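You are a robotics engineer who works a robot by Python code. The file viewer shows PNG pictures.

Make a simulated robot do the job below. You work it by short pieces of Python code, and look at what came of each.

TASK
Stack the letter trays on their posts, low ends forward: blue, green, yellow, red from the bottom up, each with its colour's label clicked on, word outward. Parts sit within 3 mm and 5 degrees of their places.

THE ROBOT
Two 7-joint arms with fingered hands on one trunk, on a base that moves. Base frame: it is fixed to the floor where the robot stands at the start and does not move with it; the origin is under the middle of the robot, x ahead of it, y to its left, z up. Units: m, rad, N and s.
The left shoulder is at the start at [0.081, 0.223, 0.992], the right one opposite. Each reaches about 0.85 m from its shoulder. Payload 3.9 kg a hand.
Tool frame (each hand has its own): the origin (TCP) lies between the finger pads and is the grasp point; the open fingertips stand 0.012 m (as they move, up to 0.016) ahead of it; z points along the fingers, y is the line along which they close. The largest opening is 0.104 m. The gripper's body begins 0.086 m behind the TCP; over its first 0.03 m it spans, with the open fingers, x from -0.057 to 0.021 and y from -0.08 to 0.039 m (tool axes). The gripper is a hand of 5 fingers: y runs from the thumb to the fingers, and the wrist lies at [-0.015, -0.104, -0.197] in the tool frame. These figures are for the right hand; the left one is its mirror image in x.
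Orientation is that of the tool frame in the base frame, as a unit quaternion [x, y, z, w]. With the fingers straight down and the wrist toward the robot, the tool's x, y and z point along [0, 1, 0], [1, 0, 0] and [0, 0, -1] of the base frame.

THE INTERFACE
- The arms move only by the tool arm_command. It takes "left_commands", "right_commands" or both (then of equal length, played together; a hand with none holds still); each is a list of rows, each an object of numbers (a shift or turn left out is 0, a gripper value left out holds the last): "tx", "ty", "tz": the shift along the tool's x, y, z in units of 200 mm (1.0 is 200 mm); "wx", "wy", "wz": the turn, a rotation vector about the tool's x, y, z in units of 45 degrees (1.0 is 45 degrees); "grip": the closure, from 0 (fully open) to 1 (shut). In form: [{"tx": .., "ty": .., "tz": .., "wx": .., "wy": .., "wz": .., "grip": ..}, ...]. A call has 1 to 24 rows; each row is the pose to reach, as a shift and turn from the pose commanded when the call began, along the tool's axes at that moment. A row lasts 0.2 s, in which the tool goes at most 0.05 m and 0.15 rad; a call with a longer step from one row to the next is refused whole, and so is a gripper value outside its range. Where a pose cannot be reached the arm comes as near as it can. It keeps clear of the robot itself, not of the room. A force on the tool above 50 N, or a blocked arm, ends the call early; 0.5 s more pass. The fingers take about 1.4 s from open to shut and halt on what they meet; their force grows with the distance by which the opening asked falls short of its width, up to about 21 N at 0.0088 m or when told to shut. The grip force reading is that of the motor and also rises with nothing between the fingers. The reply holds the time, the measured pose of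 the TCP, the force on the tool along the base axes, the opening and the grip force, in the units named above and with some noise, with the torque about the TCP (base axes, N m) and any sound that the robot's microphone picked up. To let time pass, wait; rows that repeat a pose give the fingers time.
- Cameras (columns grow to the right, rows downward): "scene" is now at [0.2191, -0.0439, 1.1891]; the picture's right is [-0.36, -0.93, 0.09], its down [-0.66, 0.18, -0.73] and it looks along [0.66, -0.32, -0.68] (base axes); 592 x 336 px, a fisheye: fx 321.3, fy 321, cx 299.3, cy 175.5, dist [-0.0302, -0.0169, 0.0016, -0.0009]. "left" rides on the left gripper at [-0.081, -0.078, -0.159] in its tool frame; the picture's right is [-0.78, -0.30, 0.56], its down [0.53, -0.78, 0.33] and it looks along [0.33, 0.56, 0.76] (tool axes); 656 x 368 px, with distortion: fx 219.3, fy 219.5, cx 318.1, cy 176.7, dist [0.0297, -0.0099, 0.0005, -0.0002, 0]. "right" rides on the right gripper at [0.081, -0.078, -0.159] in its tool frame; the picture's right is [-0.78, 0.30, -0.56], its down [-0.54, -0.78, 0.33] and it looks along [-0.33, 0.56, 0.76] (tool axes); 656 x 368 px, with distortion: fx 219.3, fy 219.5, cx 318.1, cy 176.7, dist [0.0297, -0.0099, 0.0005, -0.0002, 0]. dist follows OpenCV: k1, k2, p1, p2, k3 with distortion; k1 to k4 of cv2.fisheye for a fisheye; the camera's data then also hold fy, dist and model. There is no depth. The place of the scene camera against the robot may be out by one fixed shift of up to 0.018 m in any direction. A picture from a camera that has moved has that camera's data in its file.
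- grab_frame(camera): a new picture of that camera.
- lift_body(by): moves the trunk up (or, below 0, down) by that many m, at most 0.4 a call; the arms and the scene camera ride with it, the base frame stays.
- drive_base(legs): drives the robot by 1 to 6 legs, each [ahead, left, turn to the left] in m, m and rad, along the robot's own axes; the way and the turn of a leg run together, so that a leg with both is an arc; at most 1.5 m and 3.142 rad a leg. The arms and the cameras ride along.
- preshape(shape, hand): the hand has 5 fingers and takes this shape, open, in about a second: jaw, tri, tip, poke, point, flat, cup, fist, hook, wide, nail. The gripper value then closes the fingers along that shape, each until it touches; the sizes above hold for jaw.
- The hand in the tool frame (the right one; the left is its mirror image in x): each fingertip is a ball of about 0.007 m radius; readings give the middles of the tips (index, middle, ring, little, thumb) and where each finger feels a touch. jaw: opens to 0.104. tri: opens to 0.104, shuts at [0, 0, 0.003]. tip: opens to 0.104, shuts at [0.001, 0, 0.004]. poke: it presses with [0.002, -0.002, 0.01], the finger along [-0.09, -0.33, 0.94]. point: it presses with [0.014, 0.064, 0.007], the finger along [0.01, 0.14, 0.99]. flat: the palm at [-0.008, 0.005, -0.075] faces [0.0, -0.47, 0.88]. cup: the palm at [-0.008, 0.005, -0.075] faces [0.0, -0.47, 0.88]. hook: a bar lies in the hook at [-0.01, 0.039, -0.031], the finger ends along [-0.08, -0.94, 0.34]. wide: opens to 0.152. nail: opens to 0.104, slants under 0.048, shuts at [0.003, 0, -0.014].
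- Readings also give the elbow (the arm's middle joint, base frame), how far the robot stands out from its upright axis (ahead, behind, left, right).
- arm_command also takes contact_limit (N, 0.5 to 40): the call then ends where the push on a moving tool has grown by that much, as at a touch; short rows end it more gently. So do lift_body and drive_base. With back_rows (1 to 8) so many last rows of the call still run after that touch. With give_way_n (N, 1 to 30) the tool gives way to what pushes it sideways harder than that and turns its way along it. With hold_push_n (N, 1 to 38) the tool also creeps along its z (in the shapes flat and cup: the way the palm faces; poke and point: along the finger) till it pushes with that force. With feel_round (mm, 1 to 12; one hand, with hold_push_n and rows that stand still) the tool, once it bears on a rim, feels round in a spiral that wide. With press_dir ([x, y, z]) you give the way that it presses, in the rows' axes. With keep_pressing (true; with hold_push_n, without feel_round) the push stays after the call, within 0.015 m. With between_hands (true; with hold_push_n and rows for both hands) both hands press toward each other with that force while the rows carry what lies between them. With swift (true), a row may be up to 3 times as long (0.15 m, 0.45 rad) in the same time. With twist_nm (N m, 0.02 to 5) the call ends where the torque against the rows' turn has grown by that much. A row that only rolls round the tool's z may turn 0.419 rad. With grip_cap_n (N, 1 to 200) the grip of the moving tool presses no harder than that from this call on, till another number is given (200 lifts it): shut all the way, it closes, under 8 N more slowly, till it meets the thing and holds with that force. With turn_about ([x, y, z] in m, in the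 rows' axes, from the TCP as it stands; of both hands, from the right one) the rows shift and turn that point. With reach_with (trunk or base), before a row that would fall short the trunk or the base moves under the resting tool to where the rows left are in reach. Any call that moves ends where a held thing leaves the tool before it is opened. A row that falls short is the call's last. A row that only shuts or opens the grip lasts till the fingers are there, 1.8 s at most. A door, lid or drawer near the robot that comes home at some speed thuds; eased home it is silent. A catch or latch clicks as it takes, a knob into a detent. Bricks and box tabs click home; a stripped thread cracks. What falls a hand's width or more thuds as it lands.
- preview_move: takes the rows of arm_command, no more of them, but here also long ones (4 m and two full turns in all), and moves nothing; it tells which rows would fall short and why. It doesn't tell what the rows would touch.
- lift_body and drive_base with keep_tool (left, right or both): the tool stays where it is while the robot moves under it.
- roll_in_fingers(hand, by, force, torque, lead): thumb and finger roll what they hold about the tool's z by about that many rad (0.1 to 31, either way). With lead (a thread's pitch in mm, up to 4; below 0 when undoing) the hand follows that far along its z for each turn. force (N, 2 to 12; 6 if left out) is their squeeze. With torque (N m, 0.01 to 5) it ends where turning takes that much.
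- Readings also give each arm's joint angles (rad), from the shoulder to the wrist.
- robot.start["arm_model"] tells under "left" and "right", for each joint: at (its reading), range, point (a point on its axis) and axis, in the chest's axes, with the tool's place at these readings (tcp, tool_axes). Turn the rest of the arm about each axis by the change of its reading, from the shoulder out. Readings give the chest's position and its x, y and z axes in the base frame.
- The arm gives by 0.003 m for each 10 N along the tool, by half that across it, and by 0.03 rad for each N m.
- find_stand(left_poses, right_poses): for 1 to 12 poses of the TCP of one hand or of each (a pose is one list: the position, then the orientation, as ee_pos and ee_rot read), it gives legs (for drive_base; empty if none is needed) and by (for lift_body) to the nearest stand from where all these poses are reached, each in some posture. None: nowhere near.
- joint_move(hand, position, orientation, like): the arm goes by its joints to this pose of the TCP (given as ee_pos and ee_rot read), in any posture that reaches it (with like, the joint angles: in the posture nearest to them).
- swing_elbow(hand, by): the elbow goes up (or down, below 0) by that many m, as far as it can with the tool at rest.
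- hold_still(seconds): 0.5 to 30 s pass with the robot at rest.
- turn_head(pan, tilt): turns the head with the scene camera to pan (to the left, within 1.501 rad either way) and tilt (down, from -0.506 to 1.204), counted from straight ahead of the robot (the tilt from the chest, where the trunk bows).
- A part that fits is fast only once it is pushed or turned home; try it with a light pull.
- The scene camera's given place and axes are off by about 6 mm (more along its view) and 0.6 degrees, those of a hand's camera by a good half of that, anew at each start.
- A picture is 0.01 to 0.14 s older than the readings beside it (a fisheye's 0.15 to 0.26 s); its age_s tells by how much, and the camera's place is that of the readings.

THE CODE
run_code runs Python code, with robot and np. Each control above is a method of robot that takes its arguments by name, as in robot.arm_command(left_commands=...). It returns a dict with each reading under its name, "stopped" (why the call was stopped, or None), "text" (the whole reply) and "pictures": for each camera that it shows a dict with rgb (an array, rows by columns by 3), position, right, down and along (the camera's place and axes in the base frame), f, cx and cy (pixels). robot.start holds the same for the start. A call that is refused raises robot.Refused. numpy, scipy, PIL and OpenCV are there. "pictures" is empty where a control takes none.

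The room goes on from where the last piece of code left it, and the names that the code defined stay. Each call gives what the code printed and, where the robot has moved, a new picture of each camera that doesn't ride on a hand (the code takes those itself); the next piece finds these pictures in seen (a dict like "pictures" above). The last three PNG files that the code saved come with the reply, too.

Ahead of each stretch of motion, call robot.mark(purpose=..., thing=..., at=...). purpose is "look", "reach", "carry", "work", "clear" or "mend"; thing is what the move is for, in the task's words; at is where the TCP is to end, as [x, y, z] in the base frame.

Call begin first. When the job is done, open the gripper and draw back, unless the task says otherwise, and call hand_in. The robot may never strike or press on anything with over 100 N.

Request:
begin()

```text
The code runs in /workdir/runs/start0.
clock: 0.0
left_ee_pos: [0.4954, -0.0936, 1.0931]
left_ee_rot: [0.707, 0.707, 0.0, -0.001]
left_wrist_force: [0.1, 0.2, -0.3]
left_wrist_torque: [-0.06, -0.03, -0.01]
left_width: 0.1035
left_gripper_force: 0.0
left_shape: jaw
left_fingertips: [[-0.0055, 0.0578, 0.0029], [0.0107, 0.0593, 0.0038], [0.0287, 0.0599, 0.0004], [0.0435, 0.0565, -0.0182], [0.0002, -0.059, 0.0025]]
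left_joint angles: [2.225, -0.08, -1.044, 1.311, 1.161, -2.011, 1.234]
left_elbow: [0.3768, 0.179, 1.1278]
right_ee_pos: [0.3055, -0.4431, 1.1079]
right_ee_rot: [0.707, 0.707, -0.001, -0.001]
right_wrist_force: [0.1, -0.2, 0.1]
right_wrist_torque: [0.04, 0.0, 0.01]
right_width: 0.1035
right_gripper_force: 0.0
right_shape: jaw
right_fingertips: [[0.0054, 0.0581, 0.0032], [-0.0111, 0.0594, 0.004], [-0.0282, 0.0591, -0.0007], [-0.0425, 0.0567, -0.0188], [0.001, -0.0594, 0.0021]]
right_joint angles: [1.086, 2.206, -0.122, 1.864, 2.196, -1.489, 0.164]
right_elbow: [-0.0499, -0.4898, 1.1337]
trunk travel left (down, up): [-0.125, 0.266]
robot x, y, heading: [0.0013, -0.002, -0.001]
stands out: [0.572, 0.44, 0.28, 0.563]
chest position: [0.0428, -0.0029, 1.0027]
chest axes: [[0.9683, 0.0006, -0.2498], [0.0, 1.0, 0.0024], [0.2498, -0.0023, 0.9683]]
head pan, tilt: [-0.377, 0.517]
at 0 s; pictures: scene
```

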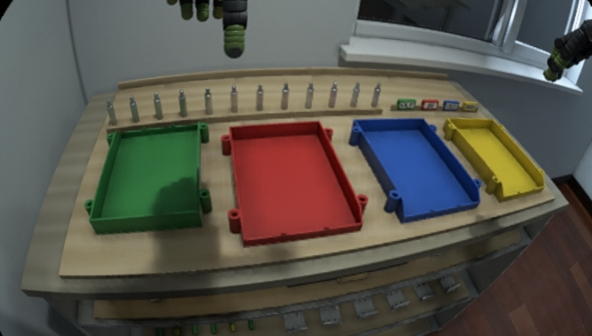

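```python
import pprint
s=robot.start
for k,v in s.items():
    if k not in('pictures','text'): print(k, v)
for k,v in s['pictures'].items():
    print(k,{a:b for a,b in v.items() if a!='rgb'}, v['rgb'].shape)
from PIL import Image
import cv2
def up(rgb,name,box=None,sc=3):
    im=Image.fromarray(rgb)
    if box: im=im.crop(box)
    im=im.resize((int(im.width*sc),int(im.height*sc)),Image.BICUBIC)
    im.save(name)
r=robot.grab_frame(camera='scene'); print(r.keys())
up(r['pictures']['scene']['rgb'],'s.png')
l=robot.grab_frame(camera='left'); up(l['pictures']['left']['rgb'],'l.png',sc=2)
rr=robot.grab_frame(camera='right'); up(rr['pictures']['right']['rgb'],'r.png',sc=2)
print([m for m in dir(robot) if not m.startswith('_')])
```

```text
stopped None
clock 0.0
left_ee_pos [0.4954, -0.0936, 1.0931]
left_ee_rot [0.707, 0.707, 0.0, -0.001]
left_wrist_force [0.1, 0.2, -0.3]
left_wrist_torque [-0.06, -0.03, -0.01]
left_width 0.1035
left_gripper_force 0.0
left_shape jaw
left_fingertips [[-0.0055, 0.0578, 0.0029], [0.0107, 0.0593, 0.0038], [0.0287, 0.0599, 0.0004], [0.0435, 0.0565, -0.0182], [0.0002, -0.059, 0.0025]]
left_joint angles [2.225, -0.08, -1.044, 1.311, 1.161, -2.011, 1.234]
left_elbow [0.3768, 0.179, 1.1278]
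right_ee_pos [0.3055, -0.4431, 1.1079]
right_ee_rot [0.707, 0.707, -0.001, -0.001]
right_wrist_force [0.1, -0.2, 0.1]
right_wrist_torque [0.04, 0.0, 0.01]
right_width 0.1035
right_gripper_force 0.0
right_shape jaw
right_fingertips [[0.0054, 0.0581, 0.0032], [-0.0111, 0.0594, 0.004], [-0.0282, 0.0591, -0.0007], [-0.0425, 0.0567, -0.0188], [0.001, -0.0594, 0.0021]]
right_joint angles [1.086, 2.206, -0.122, 1.864, 2.196, -1.489, 0.164]
right_elbow [-0.0499, -0.4898, 1.1337]
trunk travel left (down, up) [-0.125, 0.266]
robot x, y, heading [0.0013, -0.002, -0.001]
stands out [0.572, 0.44, 0.28, 0.563]
chest position [0.0428, -0.0029, 1.0027]
chest axes [[0.9683, 0.0006, -0.2498], [0.0, 1.0, 0.0024], [0.2498, -0.0023, 0.9683]]
head pan, tilt [-0.377, 0.517]
arm_model {'left': {'at': [2.22529, -0.08011, -1.04353, 1.31144, 1.16064, -2.01097, 1.23395], 'range': [[-1.15192, 2.96706], [-0.40143, 2.56563], [-2.56563, 2.56563], [0.03491, 2.51327], [-2.86234, 2.86234], [-2.00713, 2.00713], [-3.00197, 3.00197]], 'point': [[0.0389, 0.1559, 0.0001], [0.039, 0.2254, -0.0001], [0.1166, 0.2176, 0.0596], [0.2906, 0.1823, 0.2062], [0.2935, 0.1027, 0.2647], [0.2631, -0.0725, 0.3681], [0.3062, -0.0726, 0.3338]], 'axis': [[-0.0006, -1.0, 0.0023], [-0.6096, 0.0022, 0.7927], [-0.7901, 0.0791, -0.6078], [0.4946, -0.5034, -0.7085], [0.1474, 0.8519, -0.5025], [-0.5883, -0.3329, -0.7369], [-0.7821, 0.0027, 0.6231]], 'slides': [False, False, False, False, False, False, False], 'tcp': [0.4135, -0.0882, 0.2032], 'tool_axes': [[0.0005, 1.0, -0.0037], [0.9683, 0.0004, 0.2496], [0.2496, -0.0037, -0.9683]]}, 'right': {'at': [1.08525, 2.2054, -0.12165, 1.86349, 2.19615, -1.48859, 0.16389], 'range': [[-1.15192, 2.96706], [-0.40143, 2.56563], [-2.56563, 2.56563], [0.03491, 2.51327], [-2.86234, 2.86234], [-2.00713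, 2.00713], [-3.00197, 3.00197]], 'point': [[0.0388, -0.1512, 0.0008], [0.0387, -0.2207, 0.0009], [-0.0129, -0.2998, 0.0282], [-0.1223, -0.4856, 0.1086], [-0.0637, -0.4855, 0.1882], [0.0755, -0.4516, 0.3357], [0.1185, -0.4517, 0.3014]], 'axis': [[-0.0006, -1.0, 0.0023], [-0.4658, -0.0018, -0.8849], [-0.525, -0.8044, 0.278], [-0.6505, 0.5899, 0.4784], [0.6769, 0.1648, 0.7173], [0.1016, -0.9862, 0.1307], [0.7821, -0.002, -0.6232]], 'slides': [False, False, False, False, False, False, False], 'tcp': [0.2259, -0.4371, 0.1707], 'tool_axes': [[0.0, 1.0, -0.0032], [0.9684, 0.0008, 0.2495], [0.2495, -0.0031, -0.9684]]}}
scene {'position': array([ 0.2191, -0.0439,  1.1891]), 'right': array([-0.357 , -0.9298,  0.0899]), 'down': array([-0.6614,  0.1836, -0.7272]), 'along': array([ 0.6597, -0.319 , -0.6805]), 'f': 321.3, 'cx': 299.3, 'cy': 175.5, 'fy': 321.0, 'dist': array([-0.0302, -0.0169,  0.0016, -0.0009]), 'model': 'fisheye', 'age_s': 0.189} (336, 592, 3)
right {'position': array([ 0.2279, -0.3601,  1.2665]), 'right': array([ 0.2982, -0.7775,  0.5536]), 'down': array([-0.7775, -0.5344, -0.3316]), 'along': array([ 0.5537, -0.3315, -0.7639]), 'f': 219.3, 'cx': 318.1, 'cy': 176.7, 'fy': 219.5, 'dist': array([ 0.0297, -0.0099,  0.0005, -0.0002,  0.    ]), 'model': 'radial', 'age_s': 0.025} (368, 656, 3)
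left {'position': array([ 0.4177, -0.1755,  1.2527]), 'right': array([-0.2952, -0.7758, -0.5577]), 'down': array([-0.7779,  0.534 , -0.3311]), 'along': array([ 0.5546,  0.3362, -0.7612]), 'f': 219.3, 'cx': 318.1, 'cy': 176.7, 'fy': 219.5, 'dist': array([ 0.0297, -0.0099,  0.0005, -0.0002,  0.    ]), 'model': 'radial', 'age_s': 0.029} (368, 656, 3)
dict_keys(['stopped', 'text', 'taken', 'pictures'])
['Refused', 'start']
at 0 s; pictures: s.png, l.png, r.png
```

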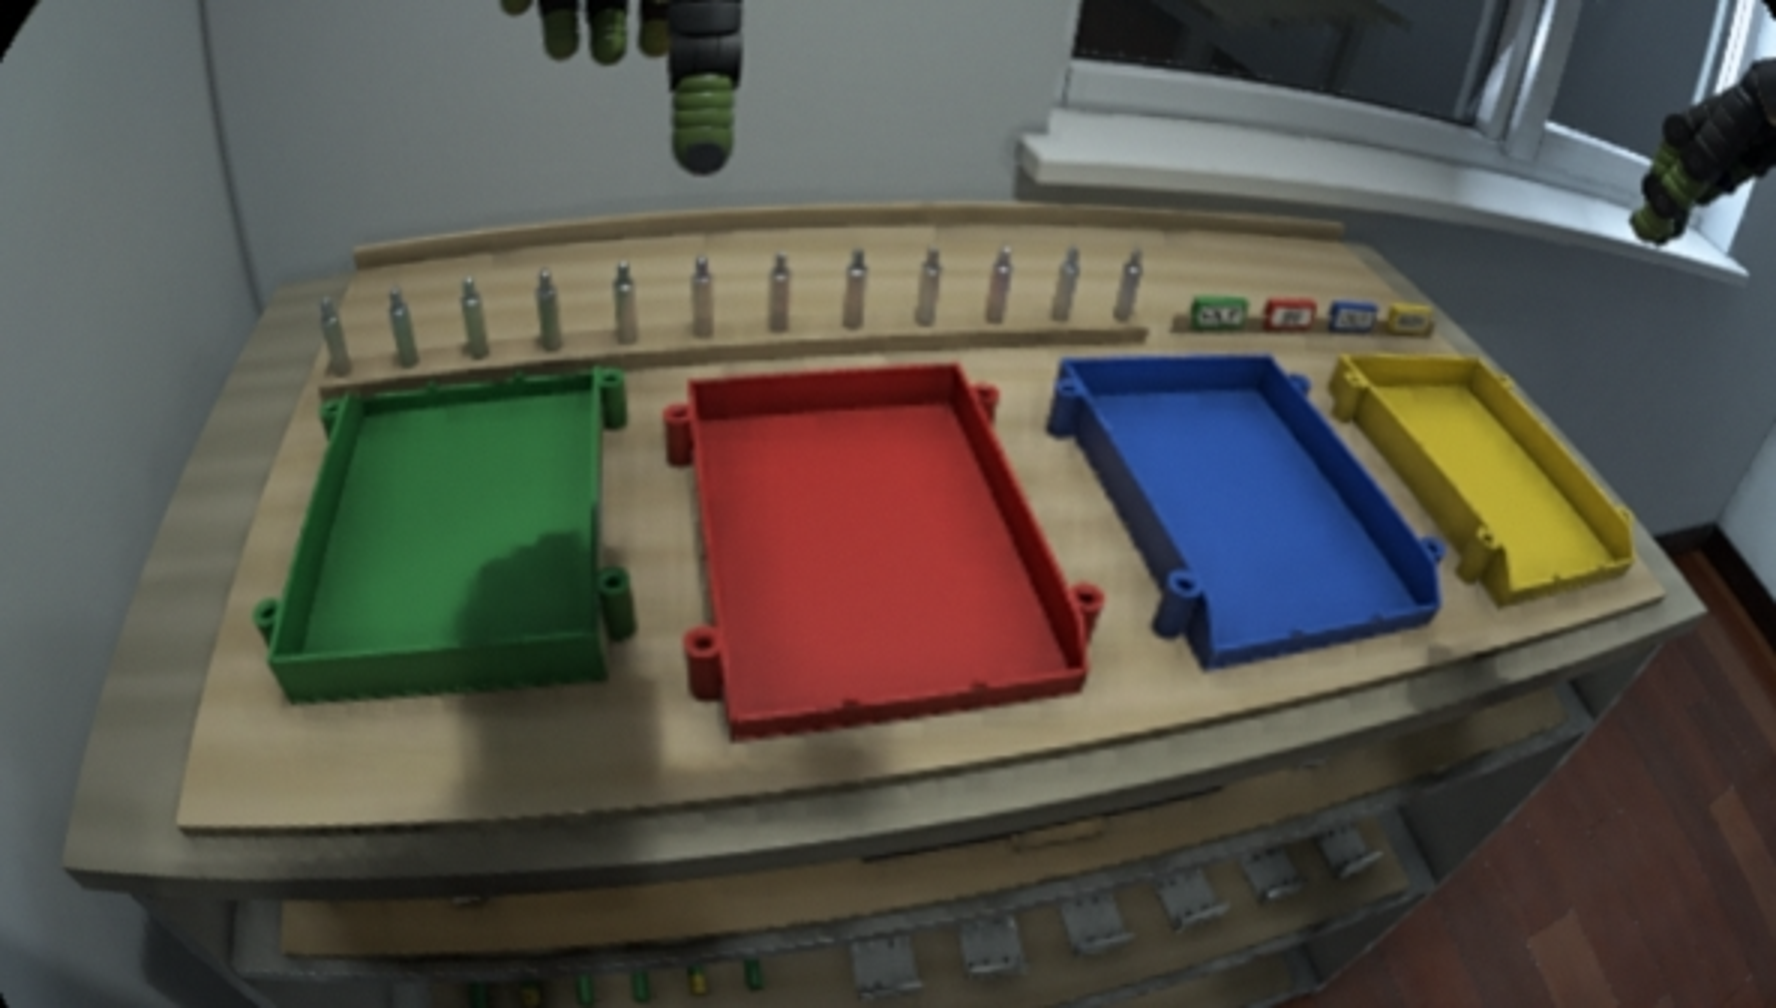

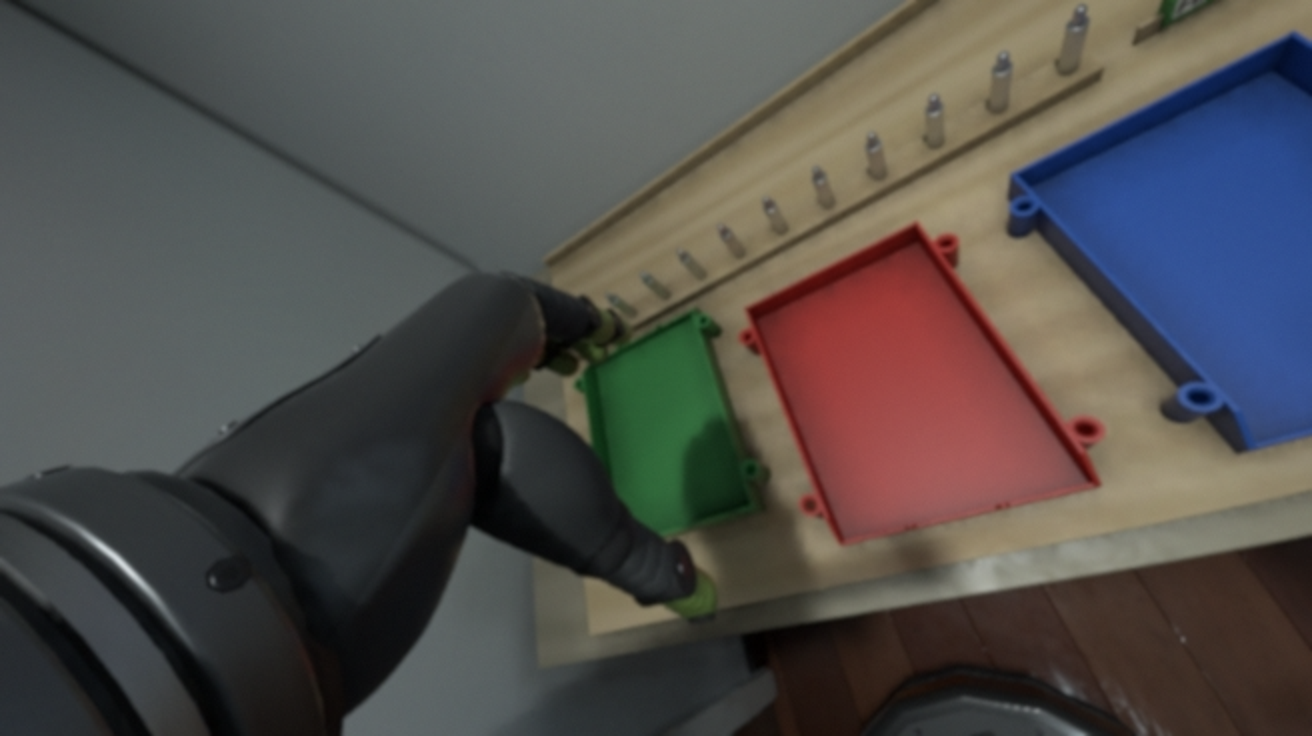

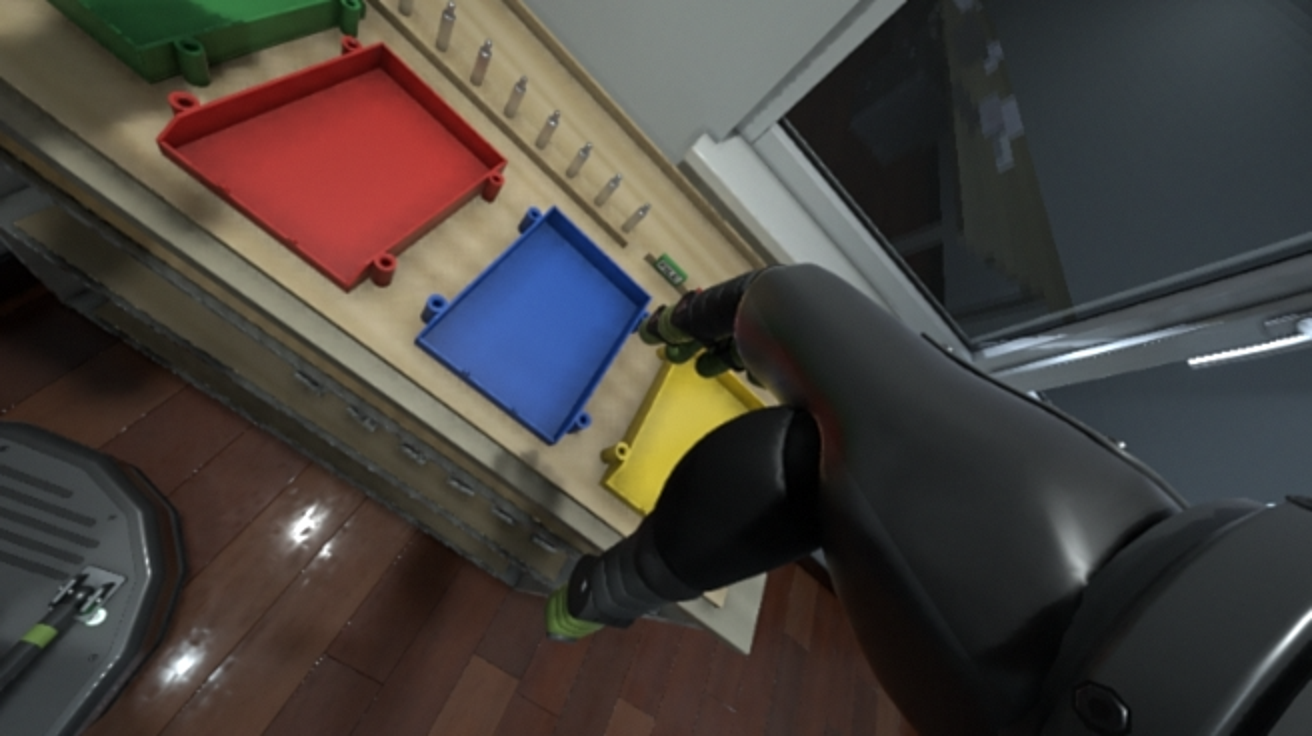

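```python
from scipy.spatial.transform import Rotation as Rot
from scipy.optimize import least_squares
np.set_printoptions(precision=4,suppress=True,linewidth=160)
def snap(cam,n=8):
    ps=[robot.grab_frame(camera=cam)['pictures'][cam] for i in range(n)]
    p=dict(ps[-1]); p['f32']=np.mean([q['rgb'].astype(np.float32) for q in ps],0)
    p['rgb']=np.clip(p['f32']+.5,0,255).astype(np.uint8)
    for k in('position','right','down','along'):
        p[k]=np.mean([q[k] for q in ps],0)
    p['cam']=cam
    return p
def Kof(p): return np.array([[p['f'],0,p['cx']],[0,p['fy'],p['cy']],[0,0,1.]])
def Rof(p):
    R=np.stack([p['right'],p['down'],p['along']],1); u,s,vt=np.linalg.svd(R); return u@vt
def proj(p,X):
    X=np.atleast_2d(np.array(X,float)); c=(X-p['position'])@Rof(p); d=p['dist']
    if p['model']=='fisheye':
        r=np.hypot(c[:,0],c[:,1]); th=np.arctan2(r,c[:,2]); t2=th*th
        td=th*(1+d[0]*t2+d[1]*t2**2+d[2]*t2**3+d[3]*t2**4); s=td/np.maximum(r,1e-12)
        x=c[:,0]*s;y=c[:,1]*s
    else:
        a=c[:,0]/c[:,2];b=c[:,1]/c[:,2];r2=a*a+b*b;k=1+d[0]*r2+d[1]*r2*r2+d[4]*r2**3
        x=a*k+2*d[2]*a*b+d[3]*(r2+2*a*a); y=b*k+d[2]*(r2+2*b*b)+2*d[3]*a*b
    return np.stack([x*p['f']+p['cx'],y*p['fy']+p['cy']],1)
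def ray(p,uv):
    uv=np.atleast_2d(np.array(uv,float)); d=p['dist']
    x=(uv[:,0]-p['cx'])/p['f'];y=(uv[:,1]-p['cy'])/p['fy']
    if p['model']=='fisheye':
        td=np.hypot(x,y);th=td.copy()
        for i in range(20):
            t2=th*th; th=td/(1+d[0]*t2+d[1]*t2**2+d[2]*t2**3+d[3]*t2**4)
        s=np.sin(th)/np.maximum(td,1e-12); c=np.stack([x*s,y*s,np.cos(th)],1)
    else:
        a=x.copy();b=y.copy()
        for i in range(30):
            r2=a*a+b*b;k=1+d[0]*r2+d[1]*r2*r2+d[4]*r2**3
            a=(x-2*d[2]*a*b-d[3]*(r2+2*a*a))/k; b=(y-d[2]*(r2+2*b*b)-2*d[3]*a*b)/k
        c=np.stack([a,b,np.ones_like(a)],1); c/=np.linalg.norm(c,axis=1)[:,None]
    return c@Rof(p).T
def onz(p,uv,z):
    r=ray(p,uv); t=(z-p['position'][2])/r[:,2]; return p['position']+r*t[:,None]
def tri(obs):
    A=np.zeros((3,3));b=np.zeros(3)
    for p,uv in obs:
        r=ray(p,uv)[0];M=np.eye(3)-np.outer(r,r);A+=M;b+=M@p['position']
    X=np.linalg.solve(A,b); return X,[np.round(proj(p,X)[0]-uv,1) for p,uv in obs]
from PIL import ImageDraw
def crop(p,name,box,sc=6,pts=None,grid=10,gain=1.0,lines=None):
    a=np.clip(p['rgb'].astype(float)*gain,0,255).astype(np.uint8)
    im=Image.fromarray(a).crop(box); im=im.resize((int(im.width*sc),int(im.height*sc)),Image.BICUBIC)
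    d=ImageDraw.Draw(im)
    f=lambda u,v:((u-box[0]+.5)*sc,(v-box[1]+.5)*sc)
    if grid:
        for u in range((box[0]//grid+1)*grid,box[2],grid):
            x=f(u,0)[0]; d.line([x,0,x,8],fill=(255,255,0)); d.text((x+2,8),str(u),fill=(255,255,0))
        for v in range((box[1]//grid+1)*grid,box[3],grid):
            y=f(0,v)[1]; d.line([0,y,8,y],fill=(255,255,0)); d.text((10,y-5),str(v),fill=(255,255,0))
    if lines is not None:
        for L in lines:
            d.line([f(*q) for q in L],fill=(0,255,255),width=1)
    if pts is not None:
        for u,v in pts:
            x,y=f(u,v); d.line([x-4,y,x+4,y],fill=(255,0,255)); d.line([x,y-4,x,y+4],fill=(255,0,255))
    if name: im.save(name)
    return im
S0=snap('scene',12);L0=snap('left',12);R0=snap('right',12)
crop(S0,'a.png',(70,70,250,250),8)
crop(S0,'b.png',(210,70,400,260),8)
crop(S0,'c.png',(340,70,570,240),8)
```

```text
at 0 s; pictures: a.png, b.png, c.png
```

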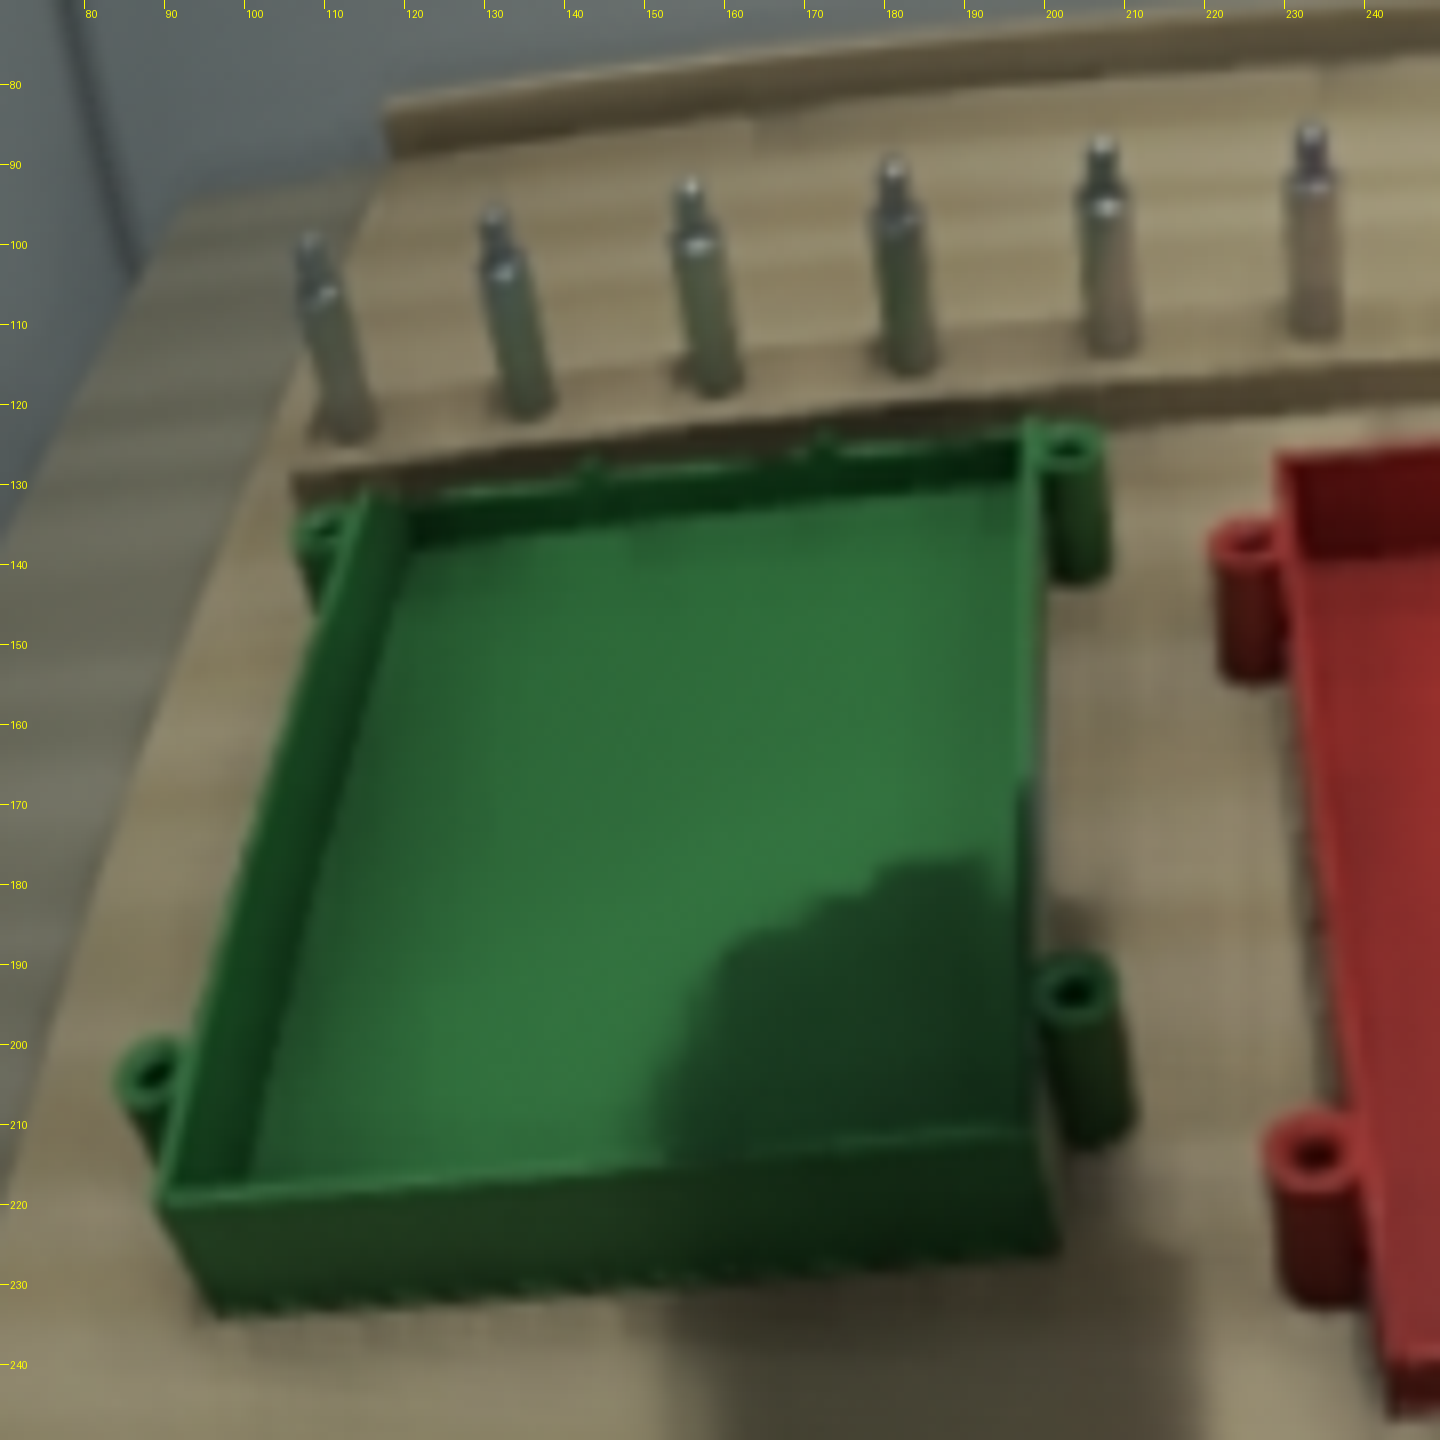

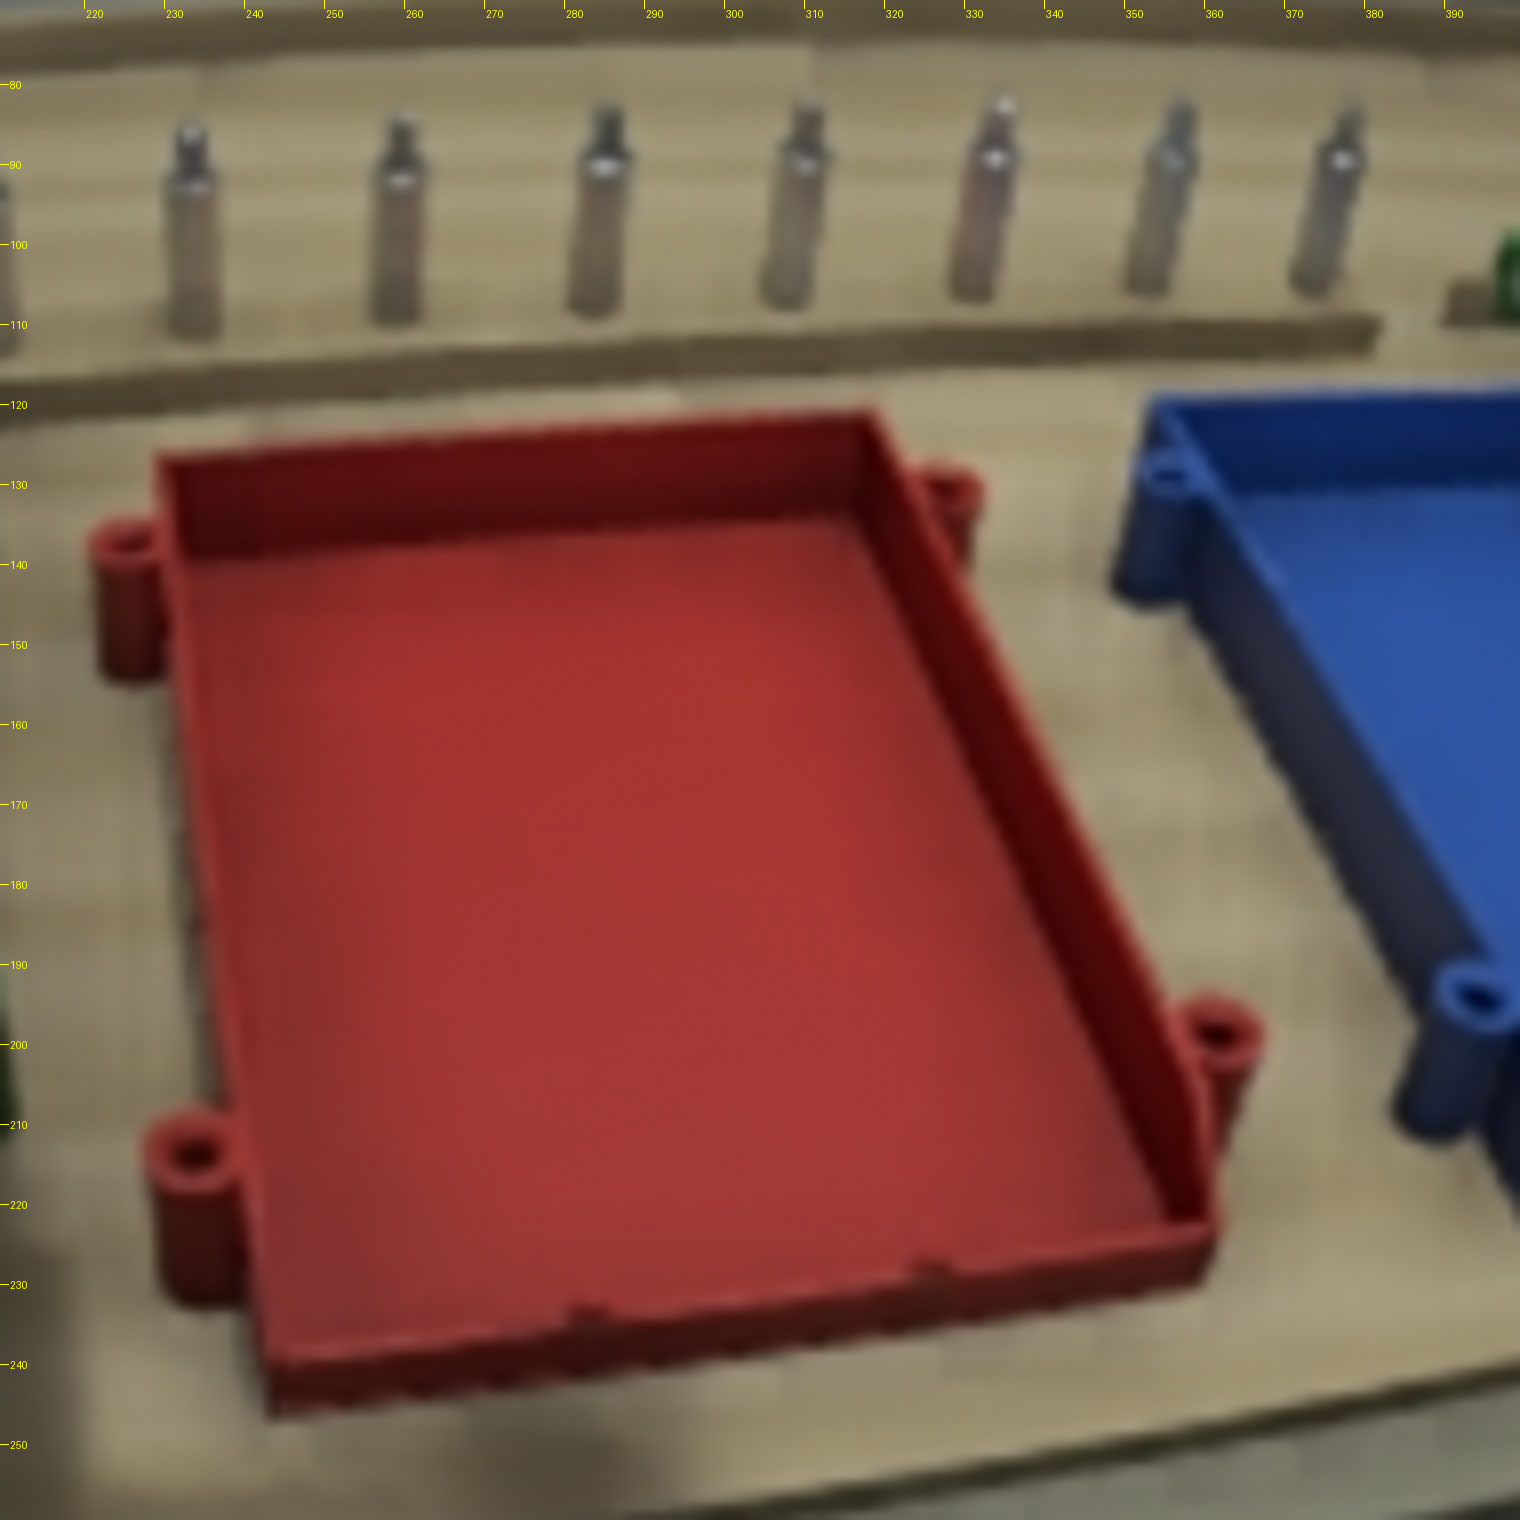

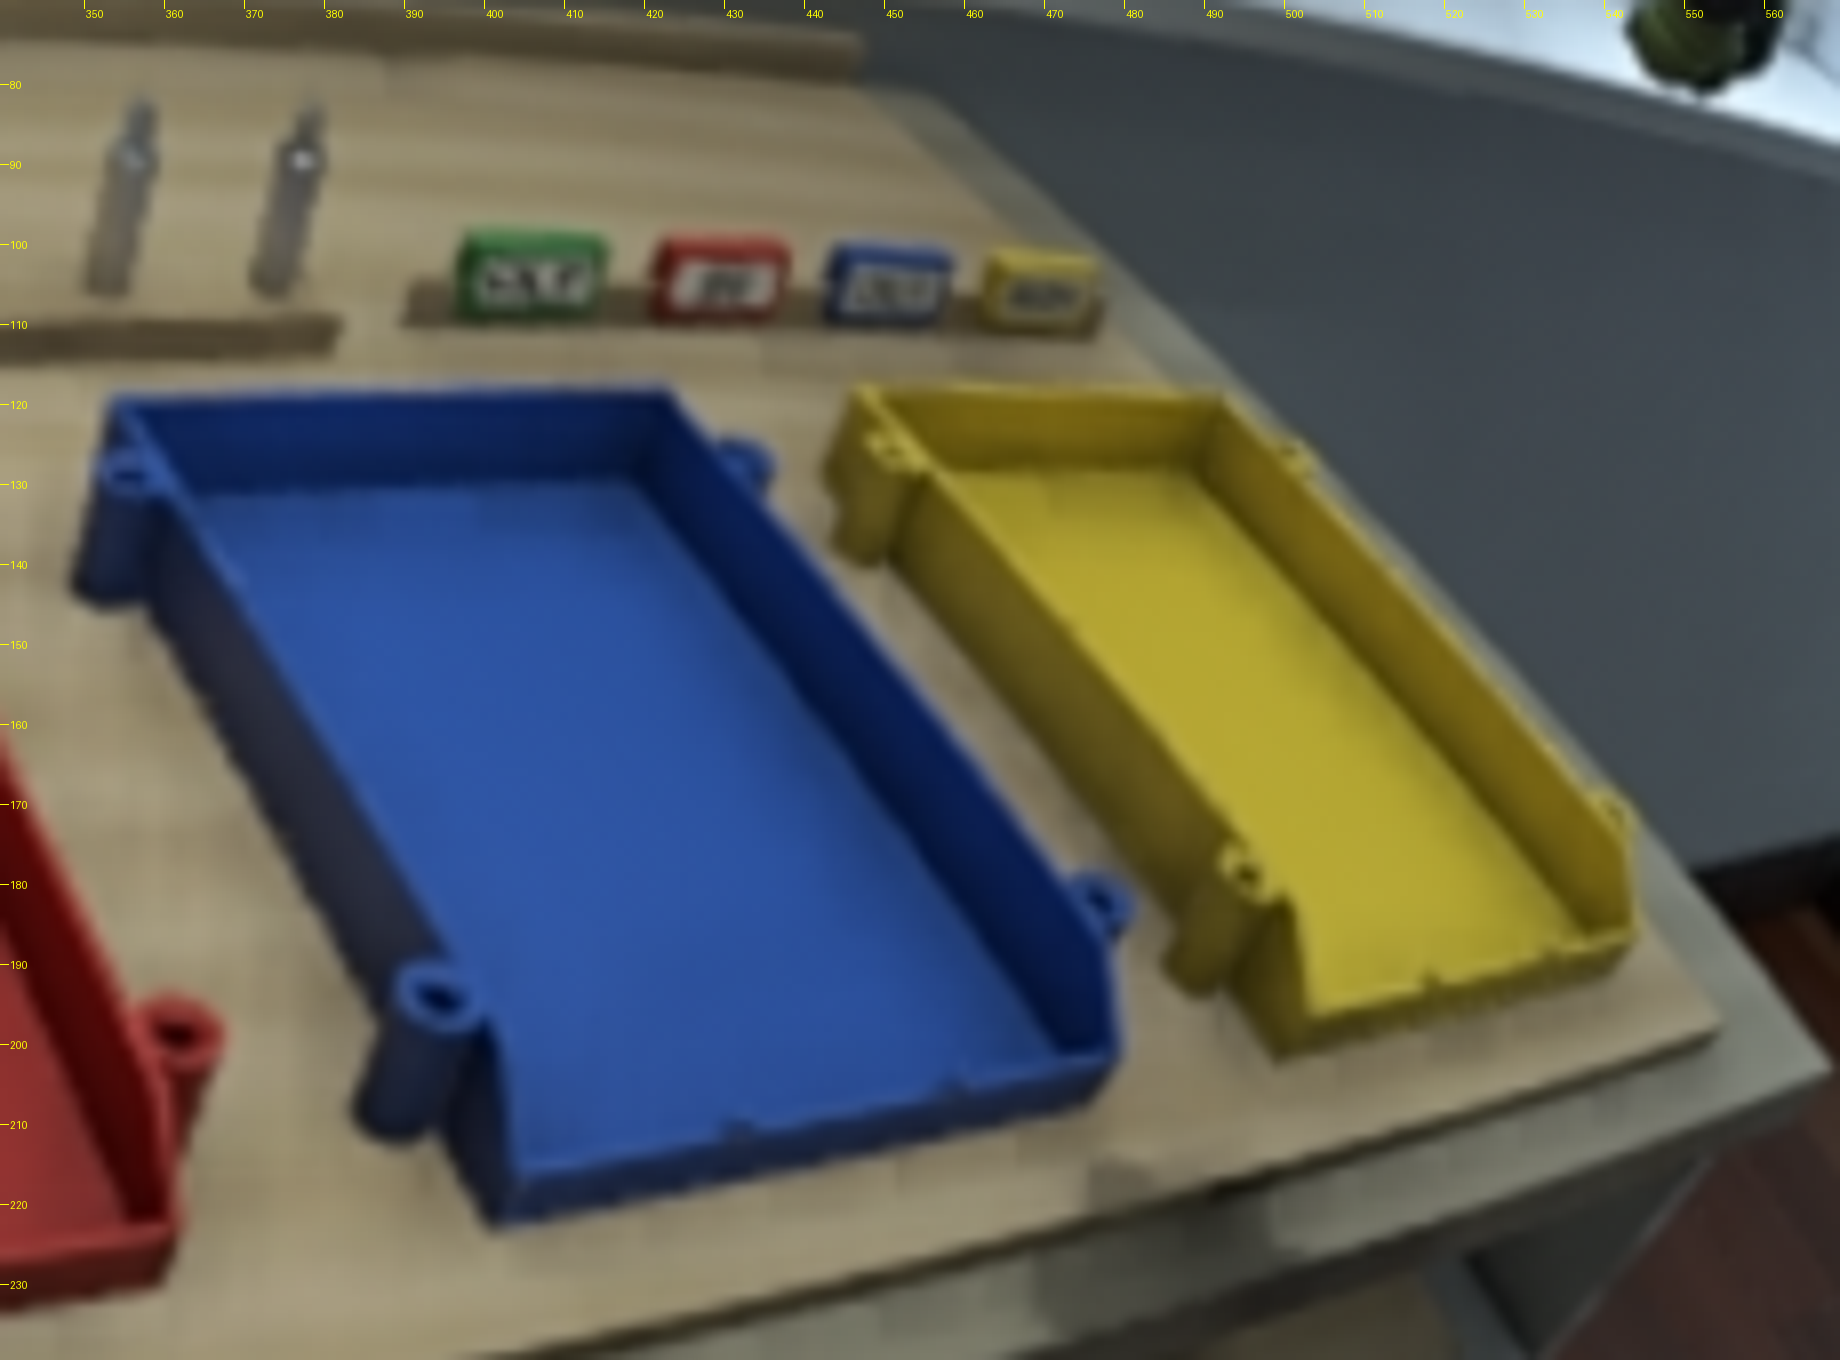

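```python
crop(L0,'a.png',(360,0,656,290),5)
crop(R0,'b.png',(60,0,280,160),7)
crop(R0,'c.png',(190,60,400,270),7)
```

```text
at 0 s; pictures: a.png, b.png, c.png
```

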